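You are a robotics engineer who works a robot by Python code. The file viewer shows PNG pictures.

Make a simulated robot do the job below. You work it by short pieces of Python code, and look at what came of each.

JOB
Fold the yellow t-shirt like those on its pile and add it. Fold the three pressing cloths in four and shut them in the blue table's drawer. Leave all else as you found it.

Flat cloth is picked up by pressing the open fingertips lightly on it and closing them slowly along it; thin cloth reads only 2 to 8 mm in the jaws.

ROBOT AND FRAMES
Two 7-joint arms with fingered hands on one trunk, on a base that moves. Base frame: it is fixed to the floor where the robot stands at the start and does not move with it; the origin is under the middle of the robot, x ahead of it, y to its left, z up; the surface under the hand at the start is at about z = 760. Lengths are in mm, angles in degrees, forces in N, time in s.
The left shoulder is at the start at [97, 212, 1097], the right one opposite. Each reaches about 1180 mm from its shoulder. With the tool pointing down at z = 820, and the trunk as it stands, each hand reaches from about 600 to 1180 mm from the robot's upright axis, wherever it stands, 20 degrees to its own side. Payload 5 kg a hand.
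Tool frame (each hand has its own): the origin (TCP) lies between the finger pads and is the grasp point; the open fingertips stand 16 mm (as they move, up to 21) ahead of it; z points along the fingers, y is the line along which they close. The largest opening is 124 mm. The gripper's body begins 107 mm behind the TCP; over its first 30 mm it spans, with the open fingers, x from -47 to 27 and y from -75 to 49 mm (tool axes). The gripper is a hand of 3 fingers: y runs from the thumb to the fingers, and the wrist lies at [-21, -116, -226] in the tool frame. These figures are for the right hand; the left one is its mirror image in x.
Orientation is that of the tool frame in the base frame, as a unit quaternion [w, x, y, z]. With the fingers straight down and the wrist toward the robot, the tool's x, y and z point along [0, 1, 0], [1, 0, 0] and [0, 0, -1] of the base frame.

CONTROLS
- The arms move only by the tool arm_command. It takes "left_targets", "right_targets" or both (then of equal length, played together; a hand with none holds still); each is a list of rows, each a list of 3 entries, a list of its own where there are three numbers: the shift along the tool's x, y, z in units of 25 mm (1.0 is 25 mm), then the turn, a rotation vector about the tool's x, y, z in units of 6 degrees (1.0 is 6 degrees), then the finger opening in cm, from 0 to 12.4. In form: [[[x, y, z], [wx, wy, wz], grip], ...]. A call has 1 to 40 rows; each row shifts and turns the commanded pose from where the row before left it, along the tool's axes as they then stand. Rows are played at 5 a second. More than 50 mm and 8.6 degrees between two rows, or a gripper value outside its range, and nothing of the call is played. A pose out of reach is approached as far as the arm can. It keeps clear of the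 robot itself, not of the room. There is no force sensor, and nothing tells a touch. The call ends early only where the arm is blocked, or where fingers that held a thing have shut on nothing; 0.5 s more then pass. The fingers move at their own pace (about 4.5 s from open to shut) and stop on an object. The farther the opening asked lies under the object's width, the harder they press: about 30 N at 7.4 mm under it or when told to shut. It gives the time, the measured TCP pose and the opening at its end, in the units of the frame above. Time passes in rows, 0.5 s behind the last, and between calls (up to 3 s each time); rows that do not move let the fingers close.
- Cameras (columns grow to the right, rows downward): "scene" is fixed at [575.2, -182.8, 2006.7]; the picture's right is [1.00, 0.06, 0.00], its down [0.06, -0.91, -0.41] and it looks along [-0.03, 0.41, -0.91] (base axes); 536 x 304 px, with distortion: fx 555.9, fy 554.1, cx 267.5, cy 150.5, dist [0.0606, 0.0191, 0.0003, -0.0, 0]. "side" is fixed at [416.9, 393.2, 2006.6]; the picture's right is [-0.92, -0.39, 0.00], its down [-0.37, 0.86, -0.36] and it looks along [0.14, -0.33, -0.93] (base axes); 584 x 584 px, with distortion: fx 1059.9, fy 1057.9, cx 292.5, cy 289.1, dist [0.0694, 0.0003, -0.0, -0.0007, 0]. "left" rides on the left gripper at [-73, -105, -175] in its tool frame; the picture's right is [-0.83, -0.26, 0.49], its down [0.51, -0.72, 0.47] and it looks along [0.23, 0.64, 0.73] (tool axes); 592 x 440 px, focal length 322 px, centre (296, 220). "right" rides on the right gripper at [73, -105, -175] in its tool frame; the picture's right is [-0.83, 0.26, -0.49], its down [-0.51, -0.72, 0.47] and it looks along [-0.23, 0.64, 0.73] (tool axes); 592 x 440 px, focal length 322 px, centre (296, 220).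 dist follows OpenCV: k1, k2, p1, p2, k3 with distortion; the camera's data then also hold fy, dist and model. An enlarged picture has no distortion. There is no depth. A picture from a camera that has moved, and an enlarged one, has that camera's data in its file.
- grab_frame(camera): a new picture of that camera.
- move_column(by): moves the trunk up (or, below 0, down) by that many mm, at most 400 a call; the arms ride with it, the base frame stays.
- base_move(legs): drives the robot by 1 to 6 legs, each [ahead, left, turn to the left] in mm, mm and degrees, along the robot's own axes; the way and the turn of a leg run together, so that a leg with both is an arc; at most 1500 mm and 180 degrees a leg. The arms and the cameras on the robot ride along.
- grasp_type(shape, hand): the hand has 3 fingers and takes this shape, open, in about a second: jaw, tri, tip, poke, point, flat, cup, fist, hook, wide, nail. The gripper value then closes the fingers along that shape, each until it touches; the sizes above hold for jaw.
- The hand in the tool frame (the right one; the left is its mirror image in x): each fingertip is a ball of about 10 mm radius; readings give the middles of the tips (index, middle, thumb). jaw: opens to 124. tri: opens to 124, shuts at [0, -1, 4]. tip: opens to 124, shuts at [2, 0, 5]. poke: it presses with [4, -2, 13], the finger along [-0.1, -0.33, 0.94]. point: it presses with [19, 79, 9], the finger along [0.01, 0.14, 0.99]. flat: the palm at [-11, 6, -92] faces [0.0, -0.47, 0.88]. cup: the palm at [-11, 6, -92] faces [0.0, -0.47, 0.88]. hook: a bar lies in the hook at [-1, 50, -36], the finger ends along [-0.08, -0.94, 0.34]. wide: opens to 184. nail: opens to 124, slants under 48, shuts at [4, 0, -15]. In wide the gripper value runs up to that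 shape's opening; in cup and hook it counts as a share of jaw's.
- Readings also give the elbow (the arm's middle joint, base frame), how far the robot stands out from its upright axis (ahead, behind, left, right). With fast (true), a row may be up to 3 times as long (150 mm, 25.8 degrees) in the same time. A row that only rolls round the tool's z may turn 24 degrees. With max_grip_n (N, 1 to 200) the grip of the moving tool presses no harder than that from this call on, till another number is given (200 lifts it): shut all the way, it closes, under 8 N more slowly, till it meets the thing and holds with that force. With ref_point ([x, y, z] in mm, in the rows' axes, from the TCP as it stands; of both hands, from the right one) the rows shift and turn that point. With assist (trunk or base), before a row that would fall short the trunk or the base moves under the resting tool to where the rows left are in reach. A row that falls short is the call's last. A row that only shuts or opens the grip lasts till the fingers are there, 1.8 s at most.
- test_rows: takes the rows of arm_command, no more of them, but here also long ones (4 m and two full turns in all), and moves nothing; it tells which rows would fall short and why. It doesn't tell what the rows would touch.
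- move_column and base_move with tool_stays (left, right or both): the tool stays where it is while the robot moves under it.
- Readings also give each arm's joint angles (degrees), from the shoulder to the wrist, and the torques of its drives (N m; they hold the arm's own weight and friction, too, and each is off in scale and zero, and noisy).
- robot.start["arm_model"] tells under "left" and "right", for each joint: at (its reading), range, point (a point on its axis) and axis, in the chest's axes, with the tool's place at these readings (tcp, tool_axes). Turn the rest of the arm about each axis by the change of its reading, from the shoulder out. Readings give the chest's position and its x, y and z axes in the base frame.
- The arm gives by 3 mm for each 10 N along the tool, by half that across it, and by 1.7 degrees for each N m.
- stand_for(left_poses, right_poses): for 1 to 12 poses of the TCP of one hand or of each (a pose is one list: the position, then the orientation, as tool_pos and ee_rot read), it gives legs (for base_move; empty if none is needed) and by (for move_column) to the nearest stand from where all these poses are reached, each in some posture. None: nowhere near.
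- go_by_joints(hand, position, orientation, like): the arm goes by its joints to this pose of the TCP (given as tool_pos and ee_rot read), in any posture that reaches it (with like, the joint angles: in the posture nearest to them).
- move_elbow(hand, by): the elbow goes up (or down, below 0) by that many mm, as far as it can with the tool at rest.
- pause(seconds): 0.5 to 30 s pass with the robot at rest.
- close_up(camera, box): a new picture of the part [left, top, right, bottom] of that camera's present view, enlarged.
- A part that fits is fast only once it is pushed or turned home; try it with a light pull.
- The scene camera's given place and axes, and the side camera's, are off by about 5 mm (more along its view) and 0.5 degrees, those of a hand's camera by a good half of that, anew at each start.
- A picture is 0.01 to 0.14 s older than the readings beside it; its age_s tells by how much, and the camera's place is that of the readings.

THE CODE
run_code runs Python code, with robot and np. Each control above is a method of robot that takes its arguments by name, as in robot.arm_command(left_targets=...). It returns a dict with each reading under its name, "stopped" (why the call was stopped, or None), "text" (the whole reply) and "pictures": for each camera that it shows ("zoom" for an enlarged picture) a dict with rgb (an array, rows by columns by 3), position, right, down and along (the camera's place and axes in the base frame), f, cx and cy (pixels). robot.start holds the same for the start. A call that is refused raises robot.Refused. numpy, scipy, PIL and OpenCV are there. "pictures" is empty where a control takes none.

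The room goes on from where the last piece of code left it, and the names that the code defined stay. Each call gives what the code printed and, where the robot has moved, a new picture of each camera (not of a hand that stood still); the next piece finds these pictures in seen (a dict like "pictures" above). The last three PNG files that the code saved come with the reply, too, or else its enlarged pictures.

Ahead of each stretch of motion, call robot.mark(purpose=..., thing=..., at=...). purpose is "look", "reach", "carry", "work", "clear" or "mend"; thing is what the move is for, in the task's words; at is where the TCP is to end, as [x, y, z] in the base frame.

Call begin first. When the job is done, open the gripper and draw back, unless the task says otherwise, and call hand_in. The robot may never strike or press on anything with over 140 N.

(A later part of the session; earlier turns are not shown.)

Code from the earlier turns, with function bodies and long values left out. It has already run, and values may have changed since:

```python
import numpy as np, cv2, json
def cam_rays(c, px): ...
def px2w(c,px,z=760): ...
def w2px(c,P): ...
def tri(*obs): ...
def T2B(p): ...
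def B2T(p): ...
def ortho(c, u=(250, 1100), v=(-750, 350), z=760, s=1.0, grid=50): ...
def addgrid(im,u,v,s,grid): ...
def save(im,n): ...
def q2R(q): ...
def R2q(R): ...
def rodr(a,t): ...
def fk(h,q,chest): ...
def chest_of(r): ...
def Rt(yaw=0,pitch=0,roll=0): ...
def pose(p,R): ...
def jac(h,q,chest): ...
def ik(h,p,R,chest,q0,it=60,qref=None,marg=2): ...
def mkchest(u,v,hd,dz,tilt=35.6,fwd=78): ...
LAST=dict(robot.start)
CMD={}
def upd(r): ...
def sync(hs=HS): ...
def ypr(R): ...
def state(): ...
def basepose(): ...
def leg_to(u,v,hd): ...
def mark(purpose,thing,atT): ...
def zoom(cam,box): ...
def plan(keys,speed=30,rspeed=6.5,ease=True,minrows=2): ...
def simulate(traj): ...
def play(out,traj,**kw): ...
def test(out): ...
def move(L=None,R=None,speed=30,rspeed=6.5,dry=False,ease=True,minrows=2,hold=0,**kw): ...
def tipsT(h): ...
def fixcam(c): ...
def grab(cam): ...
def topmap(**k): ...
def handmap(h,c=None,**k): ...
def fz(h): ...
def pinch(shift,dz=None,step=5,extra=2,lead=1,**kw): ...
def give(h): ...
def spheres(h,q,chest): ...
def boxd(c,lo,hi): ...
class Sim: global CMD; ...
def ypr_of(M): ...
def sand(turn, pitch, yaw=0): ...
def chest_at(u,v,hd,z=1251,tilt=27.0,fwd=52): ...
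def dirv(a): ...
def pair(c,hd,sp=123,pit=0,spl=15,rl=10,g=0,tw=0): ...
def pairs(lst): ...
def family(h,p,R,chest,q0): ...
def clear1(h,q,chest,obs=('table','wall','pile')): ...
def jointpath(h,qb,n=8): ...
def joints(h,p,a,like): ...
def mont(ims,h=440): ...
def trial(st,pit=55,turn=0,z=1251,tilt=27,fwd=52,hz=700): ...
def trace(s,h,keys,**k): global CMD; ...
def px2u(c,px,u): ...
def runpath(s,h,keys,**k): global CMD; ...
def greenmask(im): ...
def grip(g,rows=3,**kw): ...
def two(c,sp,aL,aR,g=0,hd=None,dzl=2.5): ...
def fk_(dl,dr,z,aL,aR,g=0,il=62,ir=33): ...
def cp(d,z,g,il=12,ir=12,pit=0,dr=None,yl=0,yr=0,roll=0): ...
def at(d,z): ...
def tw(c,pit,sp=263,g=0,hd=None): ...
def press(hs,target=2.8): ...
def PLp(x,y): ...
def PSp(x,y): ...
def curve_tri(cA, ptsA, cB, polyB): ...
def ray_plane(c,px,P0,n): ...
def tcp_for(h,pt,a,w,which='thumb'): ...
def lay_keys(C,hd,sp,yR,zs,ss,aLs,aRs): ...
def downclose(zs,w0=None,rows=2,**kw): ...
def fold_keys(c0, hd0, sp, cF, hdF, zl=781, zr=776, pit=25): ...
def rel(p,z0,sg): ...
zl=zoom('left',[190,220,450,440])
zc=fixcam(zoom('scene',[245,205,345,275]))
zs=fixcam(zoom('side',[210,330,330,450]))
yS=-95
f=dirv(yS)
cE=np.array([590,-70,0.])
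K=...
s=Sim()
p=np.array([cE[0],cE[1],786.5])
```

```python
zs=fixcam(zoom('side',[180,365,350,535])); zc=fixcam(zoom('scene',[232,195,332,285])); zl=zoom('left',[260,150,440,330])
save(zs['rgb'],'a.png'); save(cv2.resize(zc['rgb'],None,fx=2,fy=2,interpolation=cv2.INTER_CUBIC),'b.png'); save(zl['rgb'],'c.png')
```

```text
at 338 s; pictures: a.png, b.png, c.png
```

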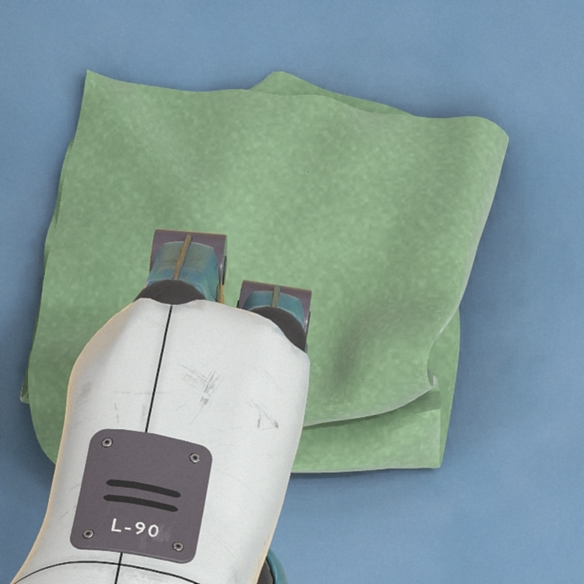

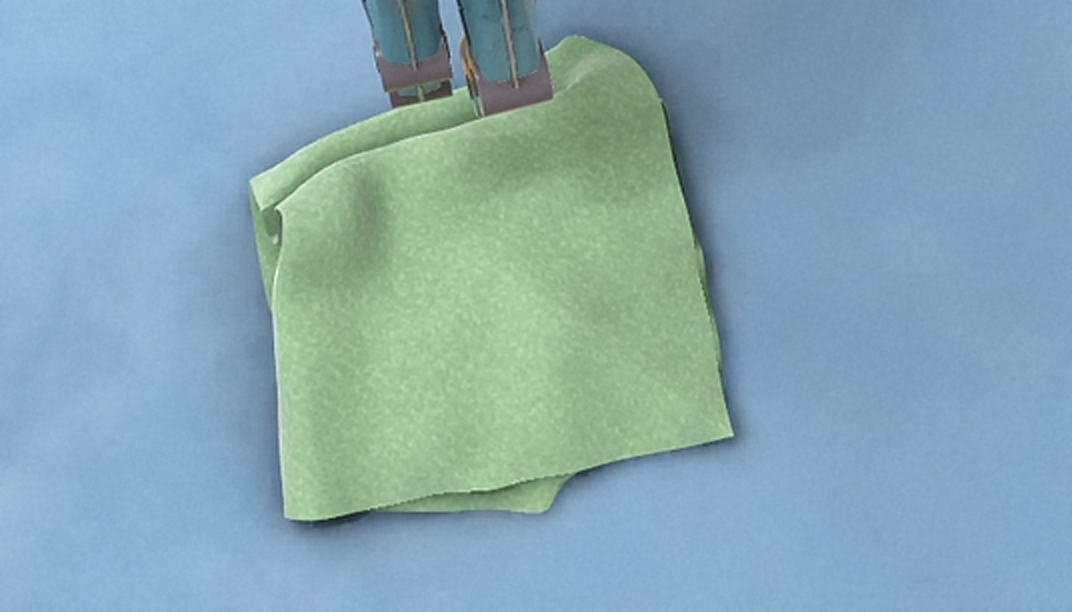

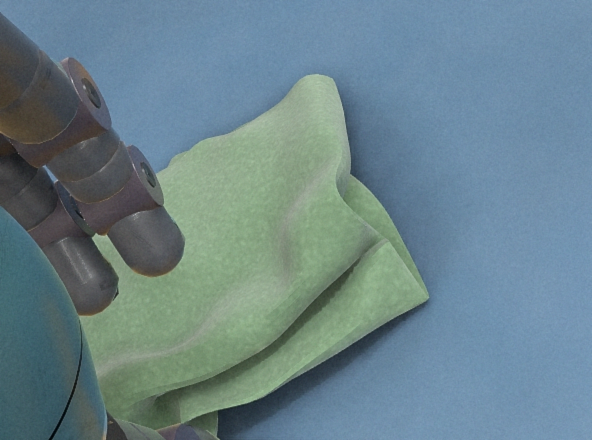

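```python
for n_,o in [('T fold corner',[(zs,(508,135)),(zc,(142.5,259)),(zl,(333,77))]),('T fold top',[(zs,(478,116)),(zl,(312,74))]),('T open corner',[(zs,(88,70)),(zc,(366.5,218))]),('ear',[(zs,(277,71)),(zc,(272.5,256))]),('ridge1',[(zs,(439,467)),(zc,(125,91)),(zl,(428,297))]),('ridge2',[(zs,(434,388)),(zc,(139,104)),(zl,(384,240))])]:
    X,e=tri(*o); print(n_,B2T(X),e)
```

```text
T fold corner [ 507.3 -113.7  769.8] [2.2, 0.4, 2.5]
T fold top [ 516.2 -118.2  774.9] [0.3, 0.3]
T open corner [ 654.2 -133.3  767.6] [1.1, 1.1]
ear [ 587.9 -136.5  761.1] [1.0, 1.0]
ridge1 [529.4   0.6 763.8] [2.9, 0.5, 2.7]
ridge2 [532.3 -18.7 783.3] [4.1, 2.7, 1.9]
at 338 s; pictures: none, as the robot has not moved
```

```python
Dp=np.array([654,-133,0.]); 
for h,yw in [('left',40),('left',25),('right',40),('right',50)]:
    s=Sim(); p=Dp+dirv(128)*26
    if h=='left':
        s.move(L=[(list(p+[0,30,860]),(yw-50,3,0),56),(list(p+[0,0,778]),(yw,1.5,0),56)],name=f'{h} {yw}')
        s.move(L=[((690,-90,1280),(yw-10,12,-42),0)],name='hang')
    else:
        s.move(L=[((600,100,900),(-60,5,-5),45),((650,110,1000),(-20,5,-30),45)],R=[(list(p+[0,-30,860]),(yw-10,3,0),56),(list(p+[0,0,773]),(yw,1.5,0),56)],name=f'{h} {yw}')
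        s.move(R=[((690,-240,1280),(yw+60,0,-20),0)],name='hang')
```

```text
left 40 23 rows | 
     left err 0.1 lim (np.float64(3.0), 6) q [  76.   45.  -65.  102.   30. -112.  121.] elb [ 482.  266. 1017.]
hang 19 rows | 
     left err 0.2 lim (np.float64(2.0), 6) q [ 107.   61.  -54.  124.   35. -110.  122.] elb [ 514.  354. 1217.]
left 25 20 rows | l-bluecloth:57(elbow,19)
     left err 0.1 lim (np.float64(7.0), 6) q [  61.   42.  -45.  106.   14. -108.   97.] elb [430. 286. 947.]
hang 19 rows | 
     left err 0.2 lim (np.float64(6.0), 6) q [  81.   52.  -18.  124.   30. -106.   95.] elb [ 502.  316. 1090.]
right 40 23 rows | 
     left err 0.2 lim (np.float64(22.0), 4) q [ 52. 111. -49. 122.  75. -12.  64.] elb [ 311.  572. 1383.]
     right err 0.3 lim (np.float64(26.0), 2) q [ 92.   3. -85.  71.  73. -48. -12.] elb [ 166. -407. 1043.]
hang 20 rows | 
     right err 0.2 lim (np.float64(14.0), 2) q [127.  -9. -61.  31. 111. -97. -95.] elb [ 240. -343. 1342.]
right 50 23 rows | 
     left err 0.2 lim (np.float64(22.0), 4) q [ 52. 111. -49. 122.  75. -12.  64.] elb [ 311.  572. 1383.]
     right err 0.3 lim (np.float64(24.0), 2) q [ 91.   1. -82.  67.  81. -52. -29.] elb [ 172. -395. 1038.]
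hang 20 rows | 
     right err 4.3 lim (np.float64(6.0), 2) q [ 131.  -17.  -62.   13.  113. -105. -111.] elb [ 256. -279. 1370.]
at 338 s; pictures: none, as the robot has not moved
```

```python
pD=Dp+dirv(126)*22; aD=(28,1.0,-3)
K=[(list(pD+[-15,50,865]),(-30,4,-3),46),(list(pD+[0,0,803]),aD,46)]
s=Sim(); s.move(L=K,rspeed=8)
mark('mend','green pressing cloth',pD+[0,0,803])
move(L=K,rspeed=8); state()
save(mont([handmap('left',half=110,s=2.6,z=765),zoom('left',[230,200,450,365])['rgb']],570),'a.png')
```

```text
17 rows | 
     left err 0.2 lim (np.float64(5.0), 6) q [  62.   43.  -44.  108.   16. -110.  101.] elb [436. 287. 954.]
left T [ 641.1 -115.1  803.3] ypr [27.9  1.1 -2.9] err [0.  0.1 0.3] w 45.0 elb [437.3 287.6 956.1] tipz [789.2 787.8 788.7]
    q [  62.1   42.8  -44.8  108.1   15.9 -109.7  100.9] tq [33.7 13.7 16.2  7.2 -1.2 -0.   0.2]
right T [ 738.9 -399.6 1147.1] ypr [ 9.9 19.8  9.9] err [-1.1  0.4 -2.9] w 54.6 elb [ 139.4 -498.8 1192. ] tipz [1146.7 1142.1 1120.5]
    q [108.8  13.  -63.4  62.   80.9 -51.    0.2] tq [55.5 -1.4 14.7  4.8  0.7  2.1  0.1]
at 342 s; pictures: scene, left, side, a.png
```

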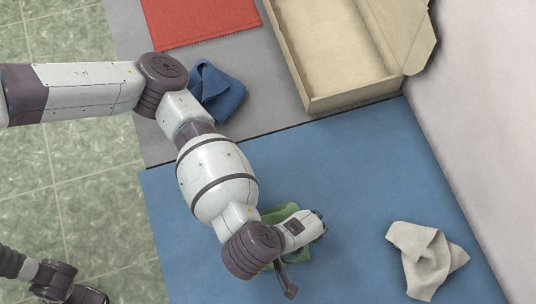

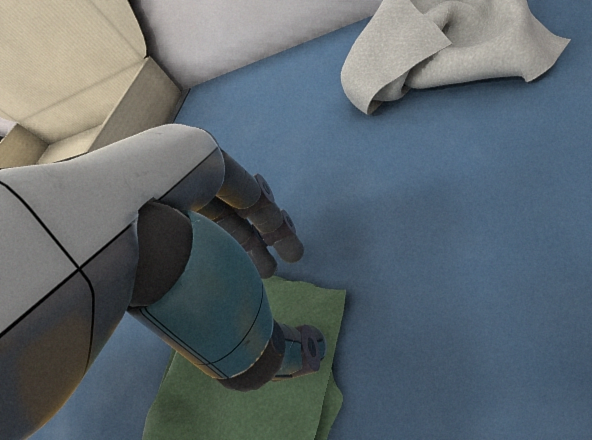

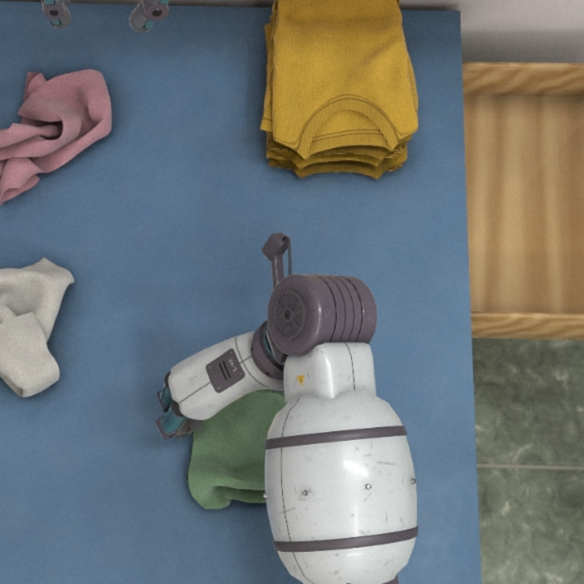

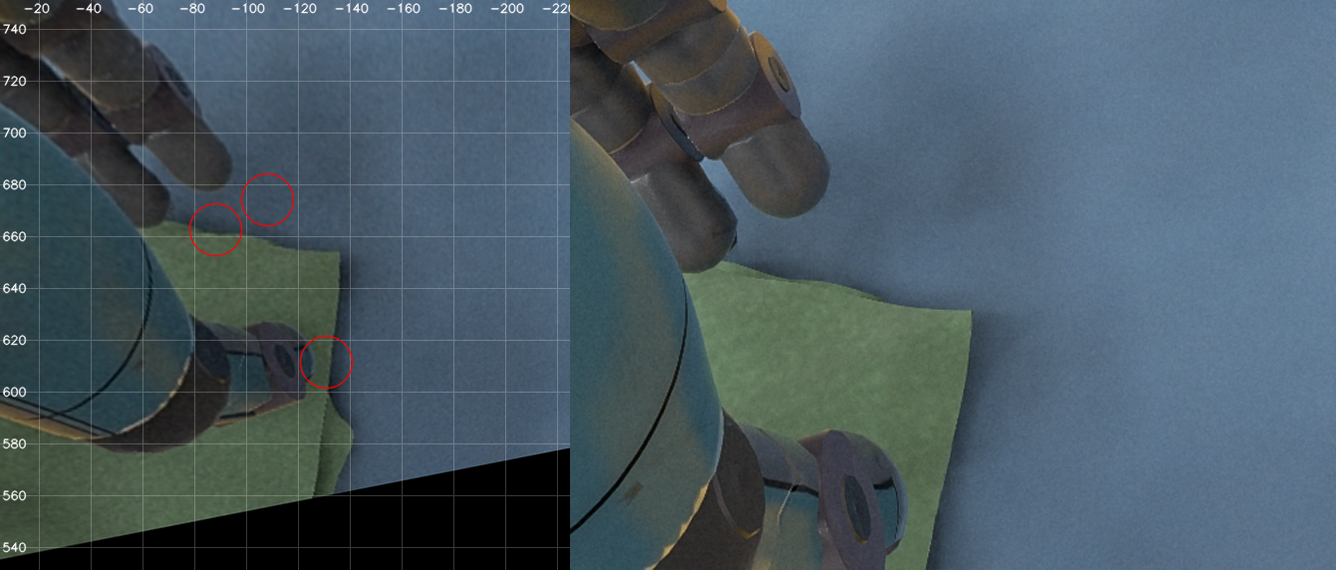

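```python
pD=np.array([644,-120.5,0]); aD=(28,1.0,-1)
mark('mend','green pressing cloth',pD+[0,0,777])
move(L=[(list(pD+[0,0,778]),aD,46)],speed=12)
press(['left'],1.6)
r=downclose({'left':CMD['left'][0][2]},rows=2,max_grip_n=18)
state(); print(LAST['left_fingertips'])
save(mont([zoom('left',[230,200,450,365])['rgb'],zoom('scene',[270,220,350,290])['rgb']],500),'a.png')
```

```text
give {'left': 1.3}
left T [ 644.5 -120.5  779.1] ypr [27.9  0.9 -1.2] err [0.5 0.  1.1] w 0.0 elb [436.6 277.2 951.1] tipz [764.3 764.9 765. ]
    q [  62.5   41.5  -46.5  104.7   15.5 -108.6  100.6] tq [31.7 12.7 15.5  6.8 -0.9 -0.4  0.1]
right T [ 738.7 -399.6 1147.2] ypr [ 9.9 19.8  9.9] err [-1.3  0.4 -2.8] w 54.6 elb [ 139.5 -498.8 1191. ] tipz [1146.8 1142.2 1120.6]
    q [108.8  13.  -63.4  62.   80.9 -51.    0.2] tq [56.8 -1.4 15.3  5.   0.5  2.   0.2]
[[-11.9, 3.7, 5.1], [14.9, 5.4, 4.0], [1.1, -12.1, 3.9]]
at 347 s; pictures: scene, left, side, a.png
```

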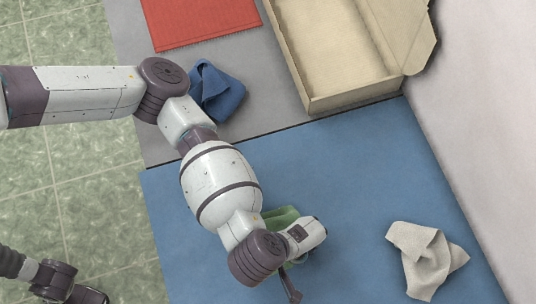

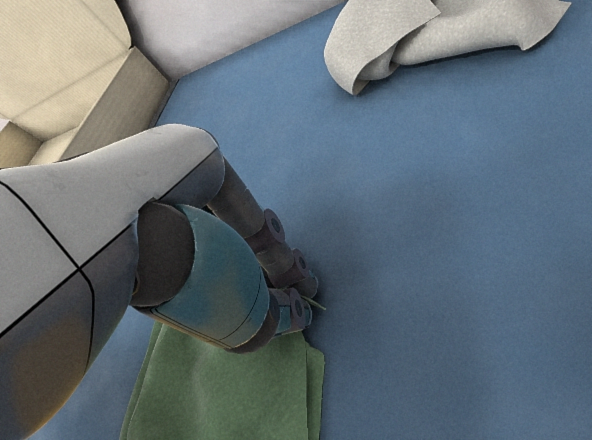

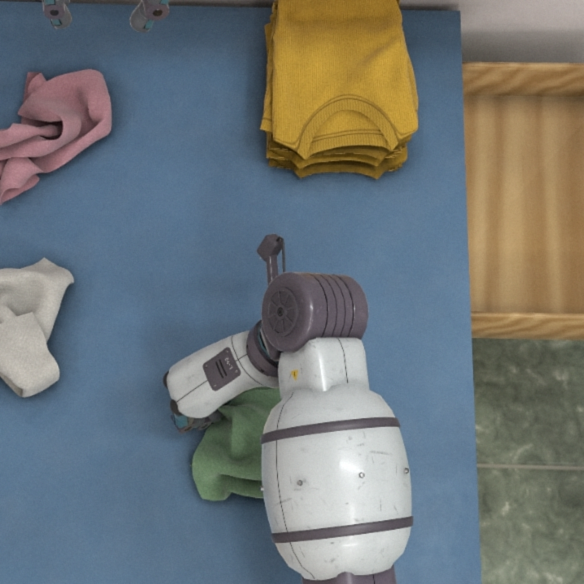

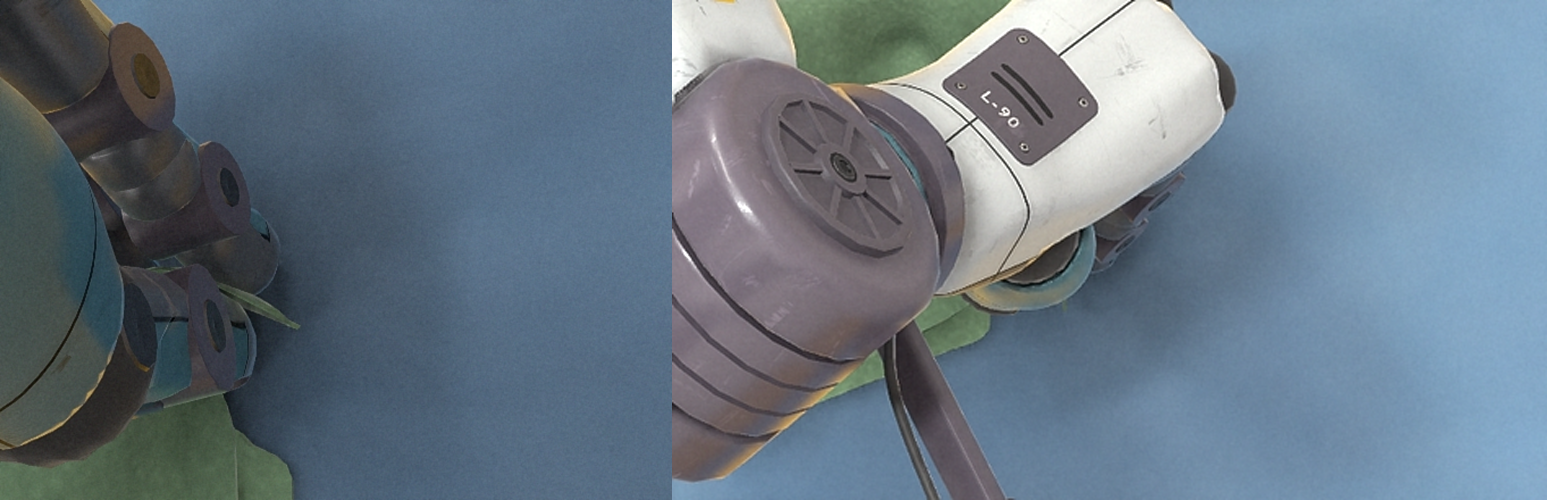

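```python
KL=[(list(pD+[0,0,830]),(26,2,-4),0),((665,-105,1020),(18,6,-20),0),((700,-100,1270),(8,10,-40),0)]
KR=[((730,-400,1140),(6,18,14),50),((690,-390,1110),(-8,8,38),42),((660,-350,1080),(-22,0,56),36)]
s=Sim(); s.move(L=KL,R=KR,speed=[15,32,36])
mark('mend','green pressing cloth',KL[-1][0])
move(L=KL,R=KR,speed=[15,32,36],hold=3); state()
```

```text
18 rows | 
     left err 0.2 lim (np.float64(5.0), 6) q [ 81.  54. -18. 121.  39. -98.  91.] elb [ 498.  337. 1100.]
     right err 0.3 lim (np.float64(36.0), 2) q [ 93.  23. -58.  80.  84. -45.  47.] elb [  51. -535. 1080.]
left T [ 700.5  -99.9 1269.5] ypr [  8.2   9.7 -40. ] err [ 0.5  0.1 -0.5] w 0.0 elb [ 498.3  337.7 1100. ] tipz [1262.1 1246.1 1252.1]
    q [ 80.6  54.6 -18.3 120.7  38.9 -98.1  90.8] tq [33.2 14.1 16.3  2.6 -1.2  1.6  0.1]
right T [ 659.6 -349.6 1077.1] ypr [-22.3  -0.3  56. ] err [-0.4  0.4 -2.9] w 35.1 elb [  50.6 -535.8 1078. ] tipz [1071.8 1051.3 1064.9]
    q [ 93.3  23.1 -58.5  80.4  83.5 -45.4  47.1] tq [51.1 -0.3 16.6  6.2  0.6  2.   0. ]
at 352 s; pictures: scene, right, left, side
```

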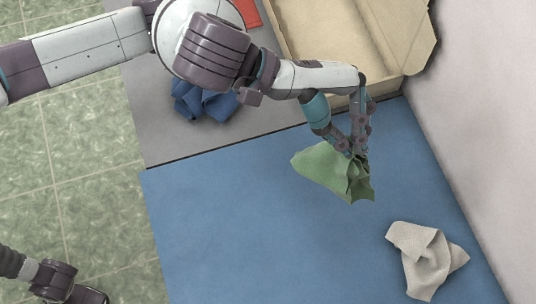

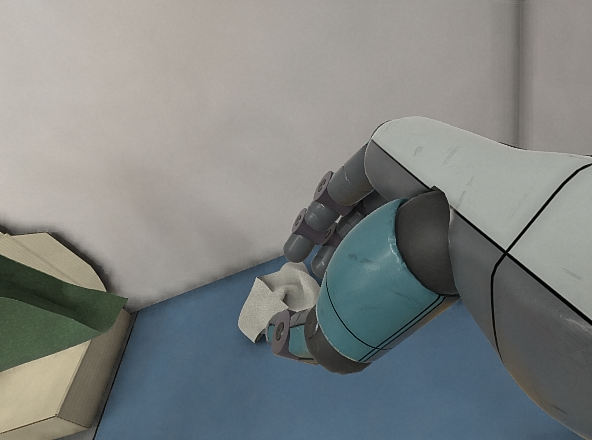

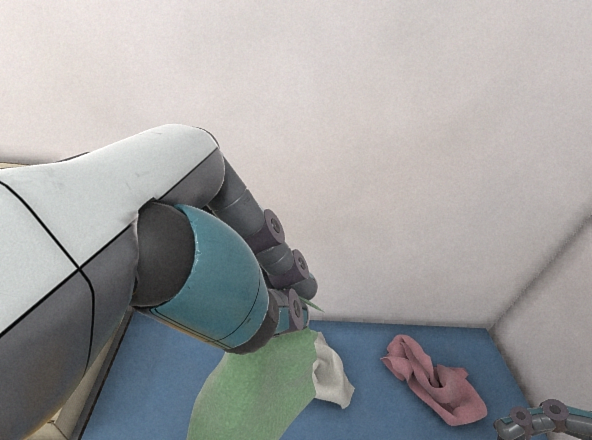

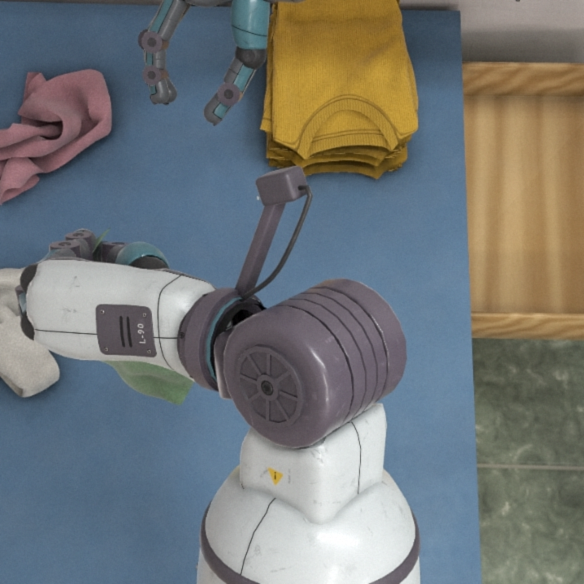

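```python
zr=zoom('right',[0,220,190,400]); zc=fixcam(zoom('scene',[280,125,400,215])); zs=fixcam(zoom('side',[60,300,220,430])); zl=zoom('left',[160,280,370,440])
save(mont([zr['rgb'],zc['rgb']],560),'a.png'); save(mont([zs['rgb'],zl['rgb']],500),'b.png')
```

```text
at 352 s; pictures: a.png, b.png
```

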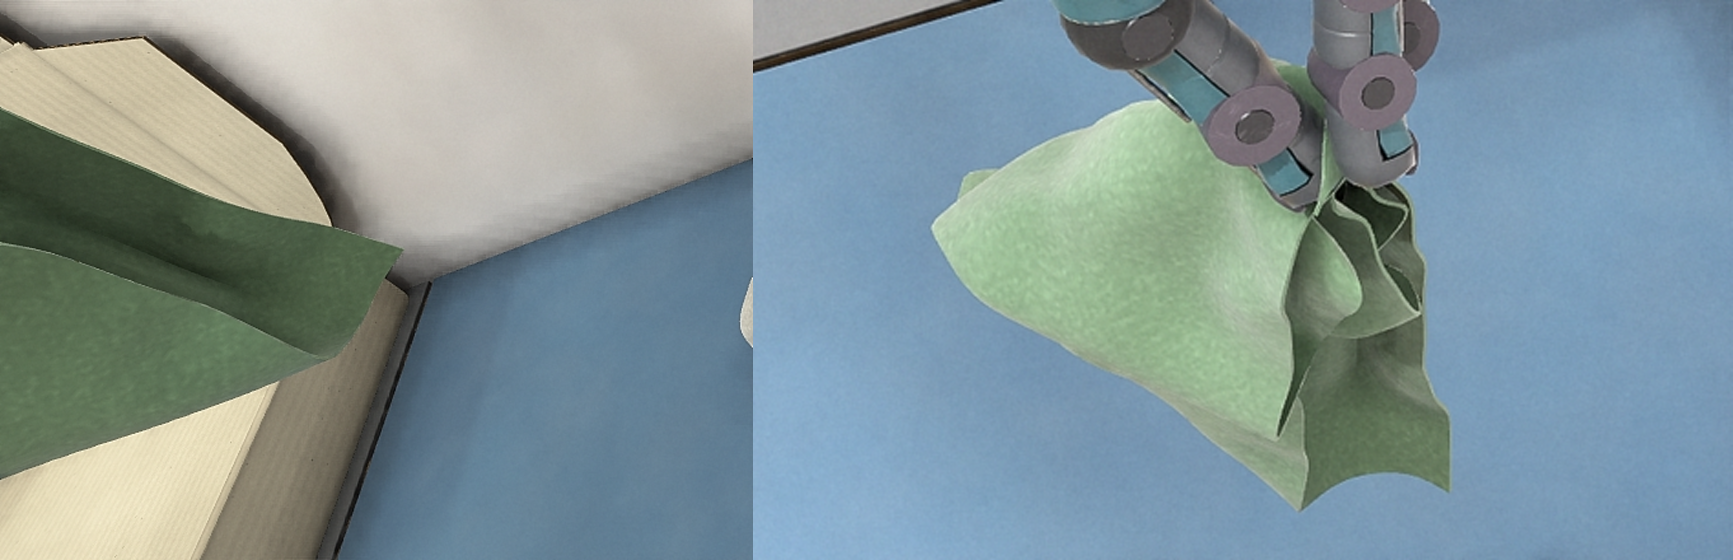

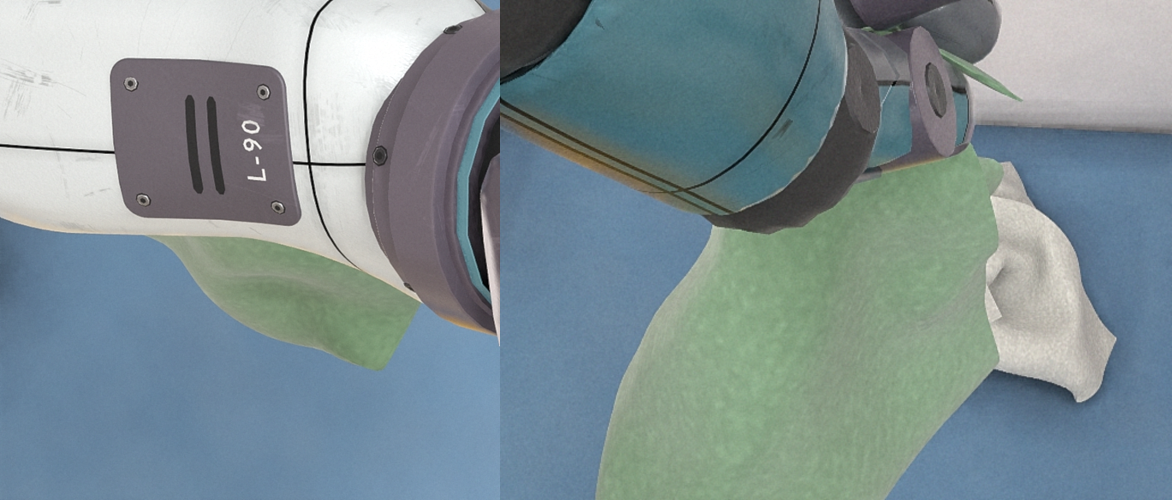

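```python
kc=306/560; kr=440/560
def PC(x,y): return ((x-753)*kc,y*kc)
for n_,pc in [('tip',PC(1280,435)),('m1',PC(1300,510)),('m2',PC(1449,491)),('w',PC(1420,312)),('left',PC(932,228))]:
    for m_,cam,pp in [('l1',zl,((1001-500)*.88,318*.88)),('l2',zl,((998-500)*.88,360*.88)),('l3',zl,((1002-500)*.88,168*.88)),('r1',zr,(403*kr,250*kr)),('r2',zr,(330*kr,357*kr)),('s',zs,(378*584/500,371*584/500))]:
        X,e=tri((zc,pc),(cam,pp))
        if e[0]<5: print(n_,m_,B2T(X),e)
z=zoom('scene',[335,145,385,210]); save(cv2.resize(z['rgb'][:,120:420],None,fx=3,fy=3,interpolation=cv2.INTER_CUBIC),'a.png')
```

```text
tip l1 [ 685.2 -132.3 1168.1] [1.0, 1.0]
tip l2 [ 683.1 -131.4 1158.6] [3.6, 3.6]
m1 l2 [ 694.3 -140.2 1121.1] [0.9, 0.9]
m1 r2 [ 716.8 -120.4 1039.4] [3.5, 3.5]
m2 r1 [ 761.9 -126.7 1032.6] [2.9, 2.9]
at 352 s; pictures: a.png
```

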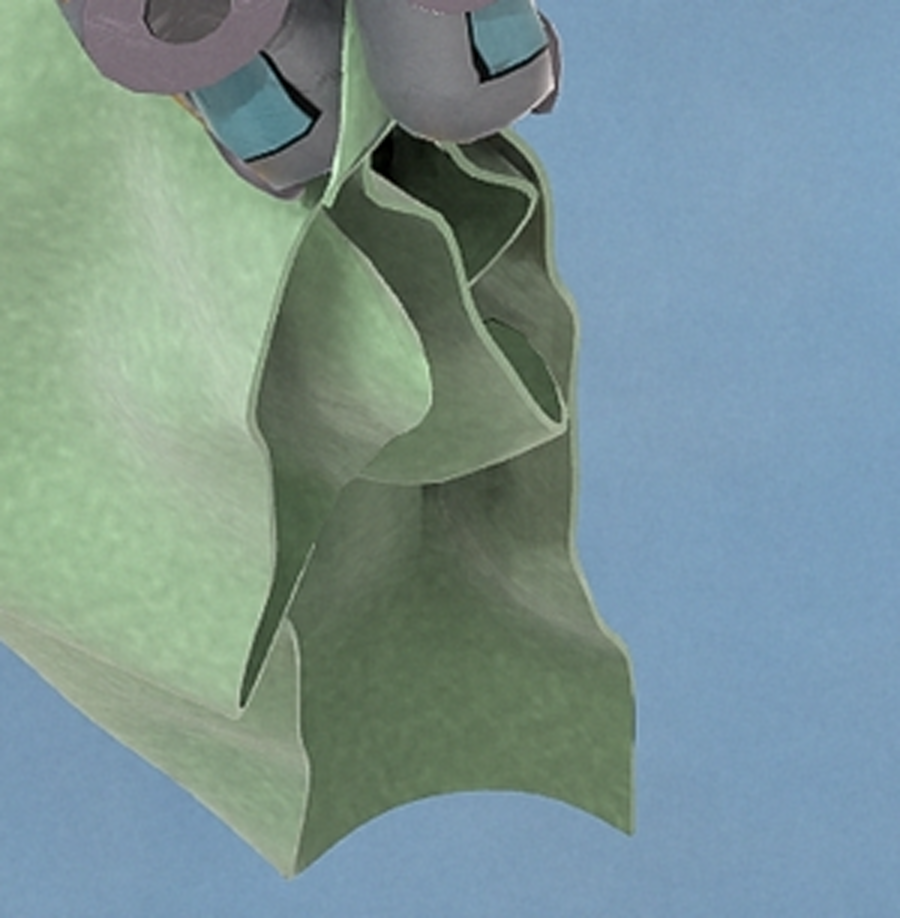

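```python
KL=[((700,-110,1280),(-70,18,-25),0)]; KR=[((655,-285,1080),(-20,0,62),40)]
s=Sim(); s.move(L=KL,R=KR); s.move(R=[((685,-165,1065),(-20,0,66),30)])
mark('mend','green pressing cloth',KR[-1][0])
move(L=KL,R=KR,hold=3); state()
```

```text
14 rows | 
     left err 0.2 lim (np.float64(19.0), 6) q [ 86.  51. -13.  91.  92. -86.   7.] elb [ 511.  309. 1114.]
     right err 0.0 lim (np.float64(44.0), 2) q [ 90.  21. -58.  85.  83. -42.  51.] elb [  54. -522. 1054.]
 6 rows | 
     right err 0.2 lim (np.float64(36.0), 2) q [ 88.  13. -62.  86.  70. -36.  64.] elb [  98. -473. 1030.]
left T [ 700.4 -110.1 1278.9] ypr [-69.8  17.6 -25.1] err [ 0.4 -0.1 -1.1] w 0.0 elb [ 512.2  305.4 1111. ] tipz [1269.1 1259.2 1260.4]
    q [ 85.6  50.8 -12.5  91.2  91.6 -86.7   7.2] tq [37.6 14.6 14.8  5.6  0.7  1.9  0.3]
right T [ 654.3 -285.  1077. ] ypr [-20.8  -0.7  61.9] err [-0.7 -0.  -3. ] w 38.4 elb [  52.4 -522.6 1053.8] tipz [1072.4 1049.9 1065.5]
    q [ 90.3  21.6 -58.6  85.1  82.4 -41.4  51.7] tq [49.5 -0.  16.5  7.1  0.6  2.1 -0.1]
at 356 s; pictures: scene, right, left, side
```

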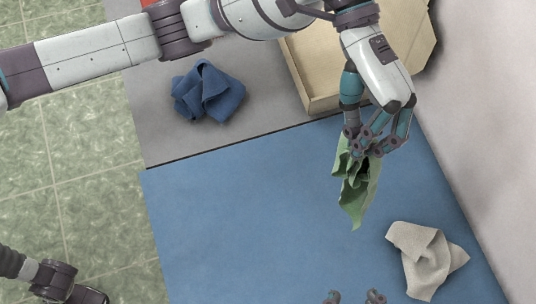

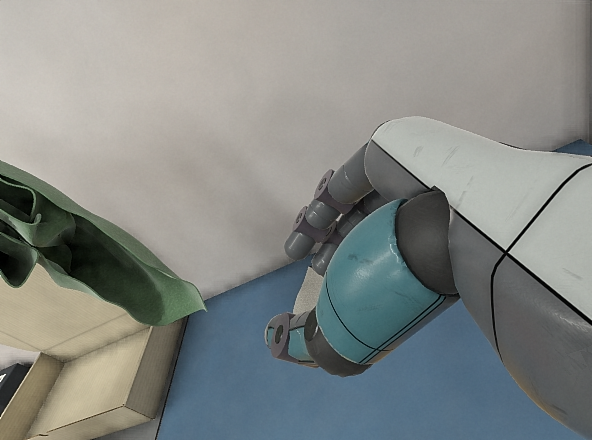

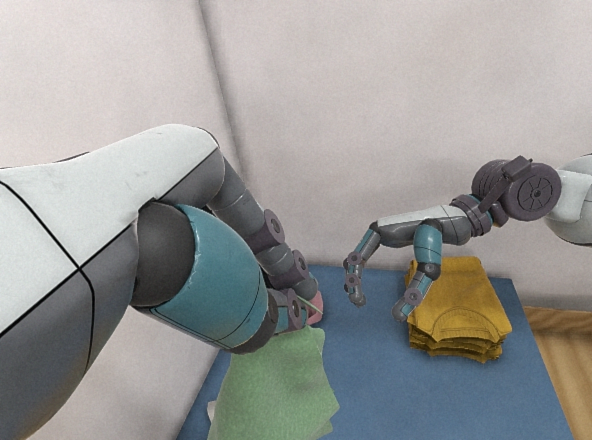

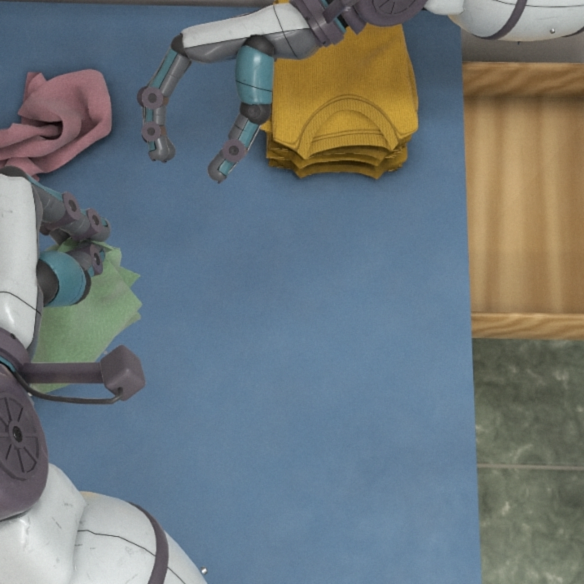

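```python
zr=zoom('right',[60,220,340,430]); zc=fixcam(zoom('scene',[280,140,410,240])); zs=fixcam(zoom('side',[60,180,260,380]))
save(mont([zr['rgb'],zc['rgb']],560),'a.png'); save(zs['rgb'],'b.png')
```

```text
at 357 s; pictures: a.png, b.png
```

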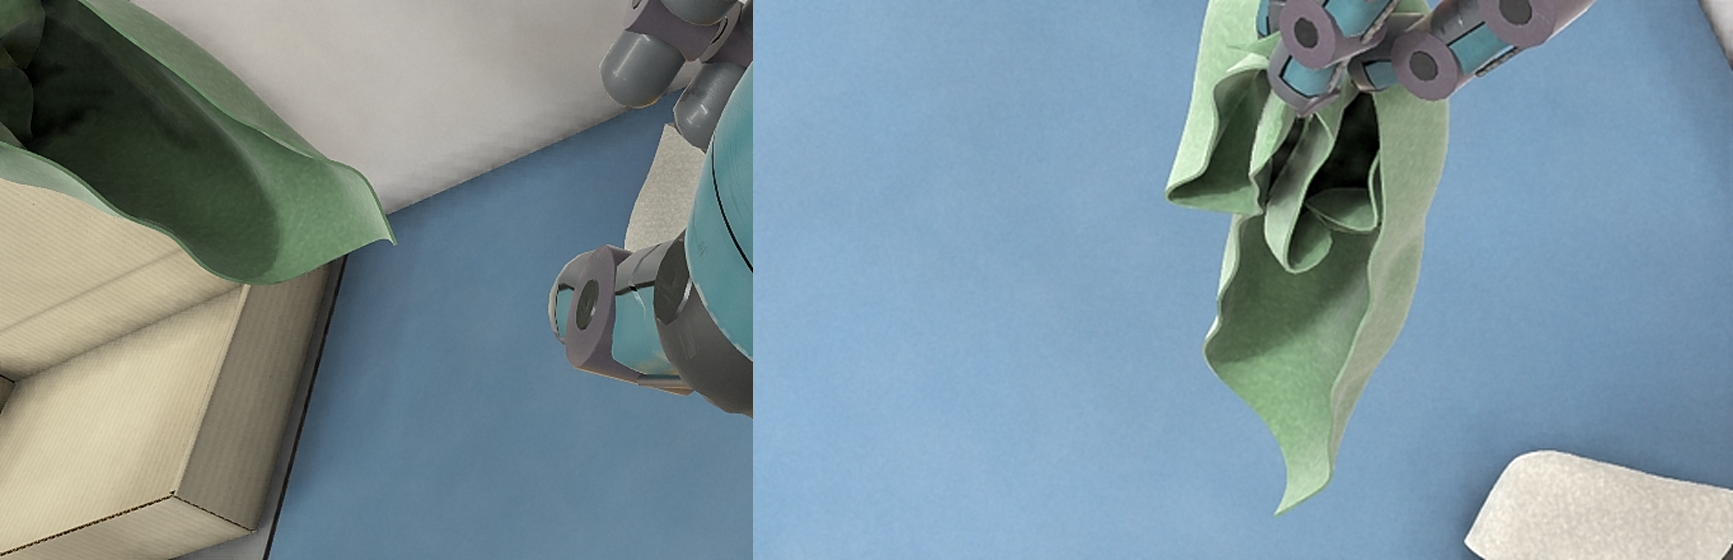

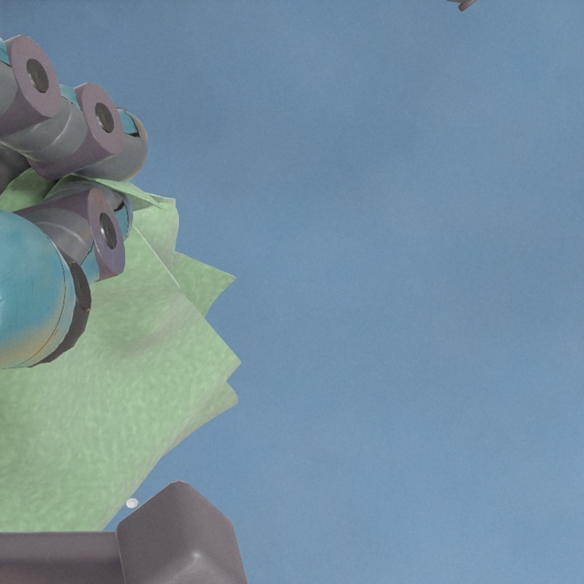

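```python
def PR_(x,y): return (x*kr,y*kr)
X,e=tri((zr,PR_(396,245)),(zc,PC(1276,515))); print('C',B2T(X),e)
X,e=tri((zr,PR_(396,245)),(zc,PC(1276,515)),(zs,(236,277))); print('C3',B2T(X),e)
for o in curve_tri(zr,[PR_(368,182),PR_(330,163),PR_(260,133),PR_(200,92),PR_(140,45)],zc,[PC(*p) for p in [(1276,515),(1330,478),(1332,430),(1337,385),(1368,305),(1372,260),(1383,220),(1378,120)]]): print('up',o)
for o in curve_tri(zr,[PR_(370,245),PR_(320,268),PR_(265,284),PR_(215,272),PR_(170,232)],zc,[PC(*p) for p in [(1276,515),(1287,478),(1278,430),(1245,400),(1207,358),(1220,320)]]): print('bot',o)
```

```text
C [ 700.8 -166.  1042.5] [2.9, 2.9]
C3 [ 699.2 -166.3 1043.2] [3.8, 2.2, 2.1]
up (array([ 717.2, -164.3, 1060.4]), [3.1, 3.1])
up (array([ 711.2, -167.9, 1080.3]), [1.7, 1.7])
up (array([ 705.2, -167.7, 1107.7]), [0.0, 0.0])
up (array([ 699.9, -171.3, 1132.7]), [0.0, 0.0])
up (array([ 685.9, -185.8, 1159.4]), [0.0, 0.0])
bot (array([ 696.5, -166.7, 1053.3]), [0.4, 0.4])
bot (array([ 706.5, -132.5, 1043.5]), [0.0, 0.0])
bot (array([ 697.2, -121.1, 1055.8]), [0.1, 0.1])
bot (array([ 690.5, -121.5, 1076.1]), [0.1, 0.1])
bot (array([ 685.7, -132.6, 1102.4]), [0.0, 0.0])
at 357 s; pictures: none, as the robot has not moved
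```

```python
aR=(-8,0,66)
K=[((703,-215,1078),(-12,0,65),32),((713,-149,1070),aR,30)]
mark('mend','green pressing cloth',K[-1][0])
move(R=K,speed=[24,14]); state()
zr=zoom('right',[170,200,390,400]); zc=fixcam(zoom('scene',[315,170,415,260]))
save(mont([zr['rgb'],zc['rgb']],560),'a.png')
```

```text
left T [ 700.2 -109.6 1279.6] ypr [-69.8  17.6 -25.1] err [ 0.2  0.4 -0.4] w 0.0 elb [ 511.1  305.7 1112.1] tipz [1269.8 1259.9 1261.1]
    q [ 85.5  50.8 -12.4  91.3  91.6 -86.6   7.2] tq [37.9 13.5 14.7  4.8  0.7  1.9  0.1]
right T [ 712.6 -148.7 1067.1] ypr [-8.3  0.1 66. ] err [-0.4  0.3 -2.9] w 31.2 elb [ 144.  -433.  1040.1] tipz [1063.2 1040.7 1056.3]
    q [ 89.7   6.1 -57.8  71.9  92.  -43.3  36. ] tq [51.1 -6.2 14.3  7.8  0.9  1.8 -0.1]
at 360 s; pictures: scene, right, side, a.png
```

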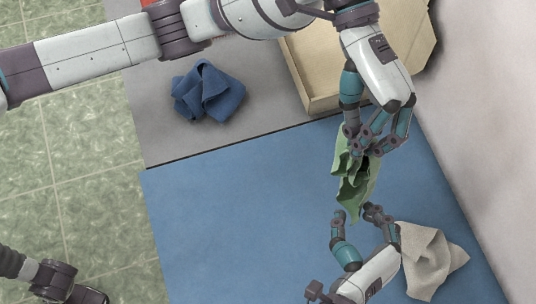

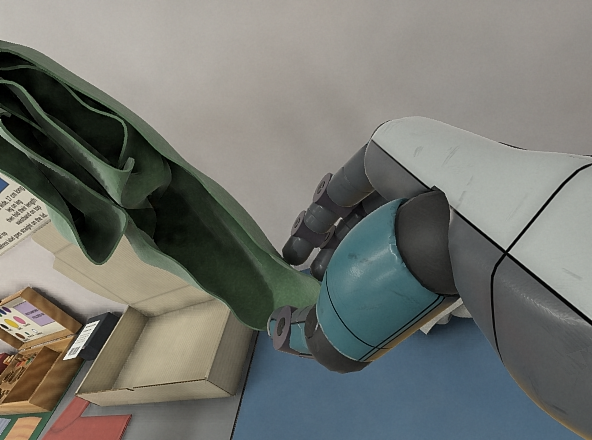

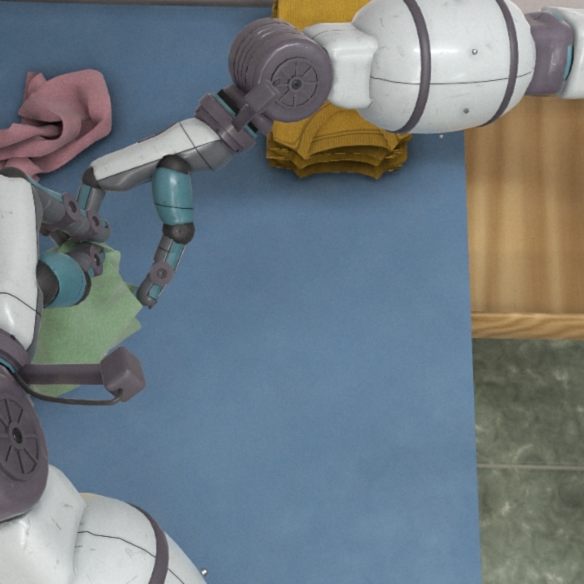

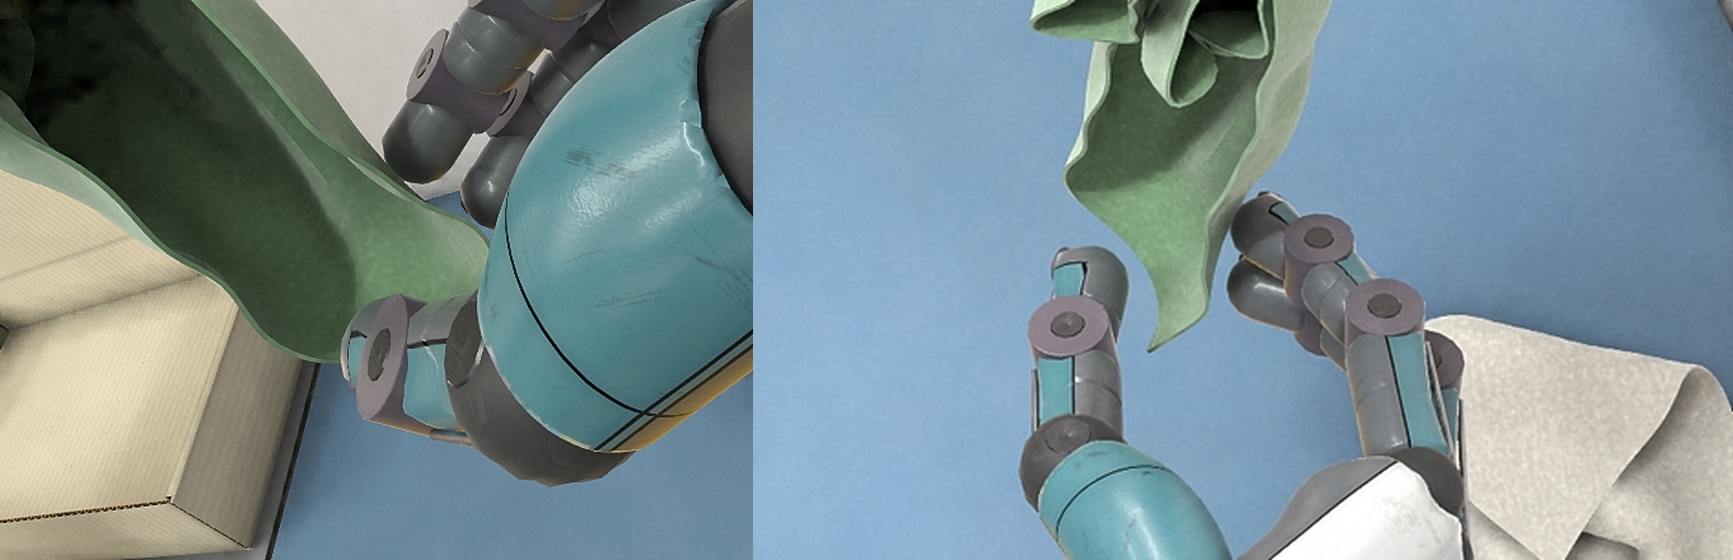

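```python
move(R=[((716,-143,1072),aR,24),((716,-143,1072),aR,0)],hold=3,max_grip_n=20); state(); print(LAST['right_fingertips'])
zr=zoom('right',[170,200,390,400]); zc=fixcam(zoom('scene',[315,170,415,260]))
save(mont([zr['rgb'],zc['rgb']],560),'a.png')
```

```text
left T [ 700.1 -109.5 1279.6] ypr [-69.8  17.6 -25.1] err [ 0.1  0.5 -0.4] w 0.0 elb [ 511.1  305.7 1112.1] tipz [1269.8 1259.9 1261.1]
    q [ 85.5  50.8 -12.4  91.3  91.6 -86.6   7.2] tq [37.6 14.8 15.3  5.2  0.5  1.9  0.2]
right T [ 714.9 -142.5 1069.6] ypr [-8.3  0.1 66. ] err [-1.1  0.5 -2.4] w 0.0 elb [ 147.5 -429.9 1041.9] tipz [1066.1 1042.9 1058.5]
    q [ 89.9   5.7 -58.   71.9  91.6 -43.1  36.6] tq [50.  -6.  13.6  8.5  0.8  1.8 -0. ]
[[9.2, 6.8, 4.8], [-16.1, 4.5, 4.8], [0.1, -13.0, 2.9]]
at 362 s; pictures: scene, right, side, a.png
```

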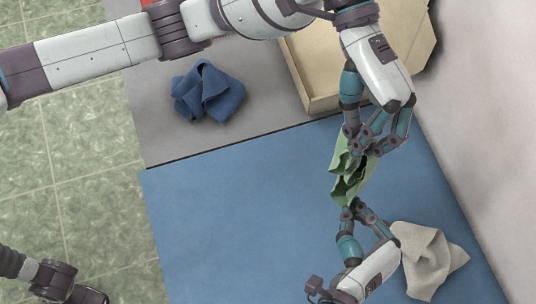

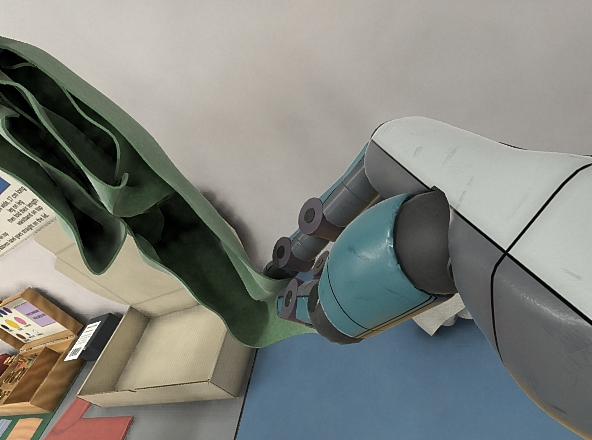

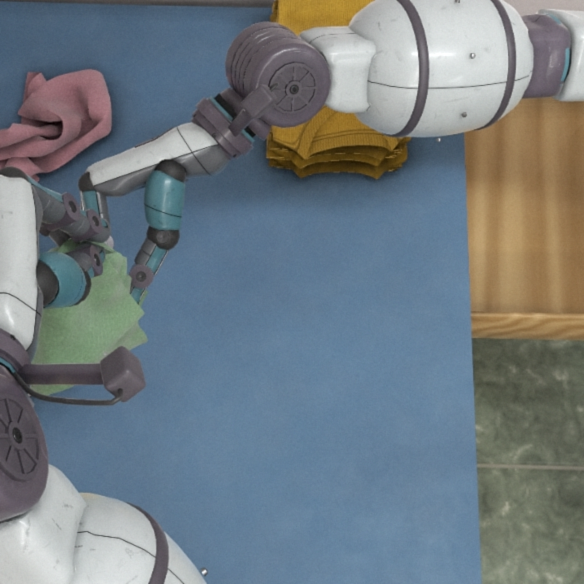

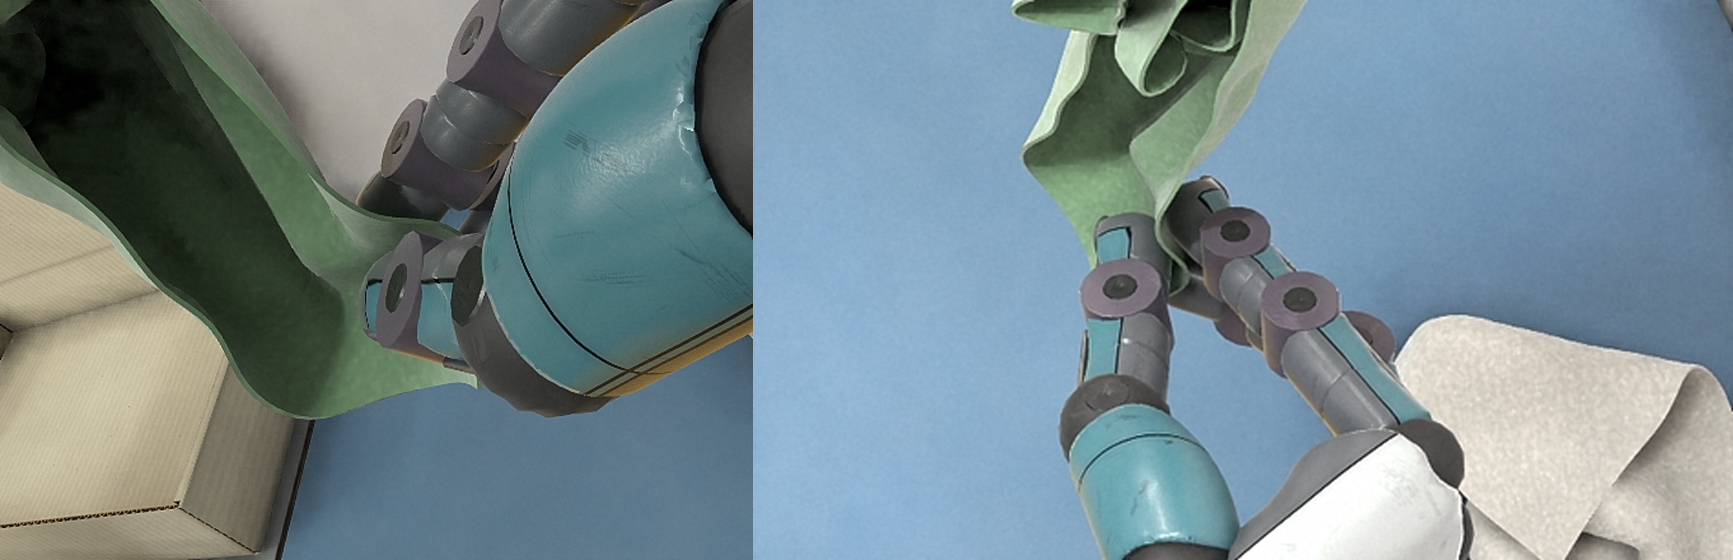

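```python
for aRt in [(0,5,-15),(10,5,-25)]:
    s=Sim()
    KR=[((700,-200,1160),(-5,2,35),0),((680,-230,1260),aRt,0)]; KL=[((715,-30,1200),(-55,12,-28),0),((720,-95,1110),(-35,5,-40),0)]
    s.move(L=KL,R=KR); s.move(L=[((700,-10,1075),(5,0,-56),40)])
```

```text
15 rows | 
     left err 0.3 lim (np.float64(29.0), 6) q [ 59.  56.  -6. 102.  79. -70.  36.] elb [ 444.  390. 1031.]
     right err 0.1 lim (np.float64(26.0), 2) q [131.   3. -80.  76.  66. -76.  32.] elb [ 185. -428. 1363.]
 9 rows | 
     left err 0.3 lim (np.float64(21.0), 4) q [ 27.  51.  19. 123.  50. -61.  79.] elb [323. 467. 953.]
 16 rows | 
     left err 0.3 lim (np.float64(29.0), 6) q [ 59.  56.  -6. 102.  79. -70.  36.] elb [ 444.  390. 1031.]
     right err 0.2 lim (np.float64(27.0), 2) q [131.   4. -82.  79.  64. -74.  22.] elb [ 181. -432. 1367.]
 9 rows | 
     left err 0.3 lim (np.float64(21.0), 4) q [ 27.  51.  19. 123.  50. -61.  79.] elb [323. 467. 953.]
at 362 s; pictures: none, as the robot has not moved
```

```python
KR=[((700,-200,1160),(-5,2,35),0),((680,-230,1260),(5,5,-20),0)]; KL=[((715,-30,1200),(-55,12,-28),0),((720,-100,1105),(-35,5,-40),0)]
mark('mend','green pressing cloth',KR[-1][0])
move(L=KL,R=KR)
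move(L=[((722,-96,1105),(-33,5,-41),36)],hold=2)
move(L=[((715,-50,1110),(-18,3,-48),42),((690,-30,1075),(5,0,-56),42)],hold=3); state()
```

```text
left T [ 690.4  -29.6 1075.4] ypr [  5.    0.2 -56. ] err [0.4 0.4 0.4] w 41.4 elb [328.9 453.5 945. ] tipz [1070.7 1048.9 1063. ]
    q [ 29.3  50.1  16.4 124.2  47.2 -63.   81.2] tq [21.1 24.8 15.3  6.4 -0.4  1.9  0. ]
right T [ 679.  -229.6 1257.2] ypr [  4.9   4.7 -19.9] err [-1.   0.4 -2.8] w 0.0 elb [ 183.4 -429.3 1365.2] tipz [1238.6 1248.3 1241.8]
    q [131.    3.6 -81.1  77.   65.  -75.4  26.8] tq [49.1  3.  16.4 -3.8 -0.9  1.2  0.2]
at 371 s; pictures: scene, right, left, side
```

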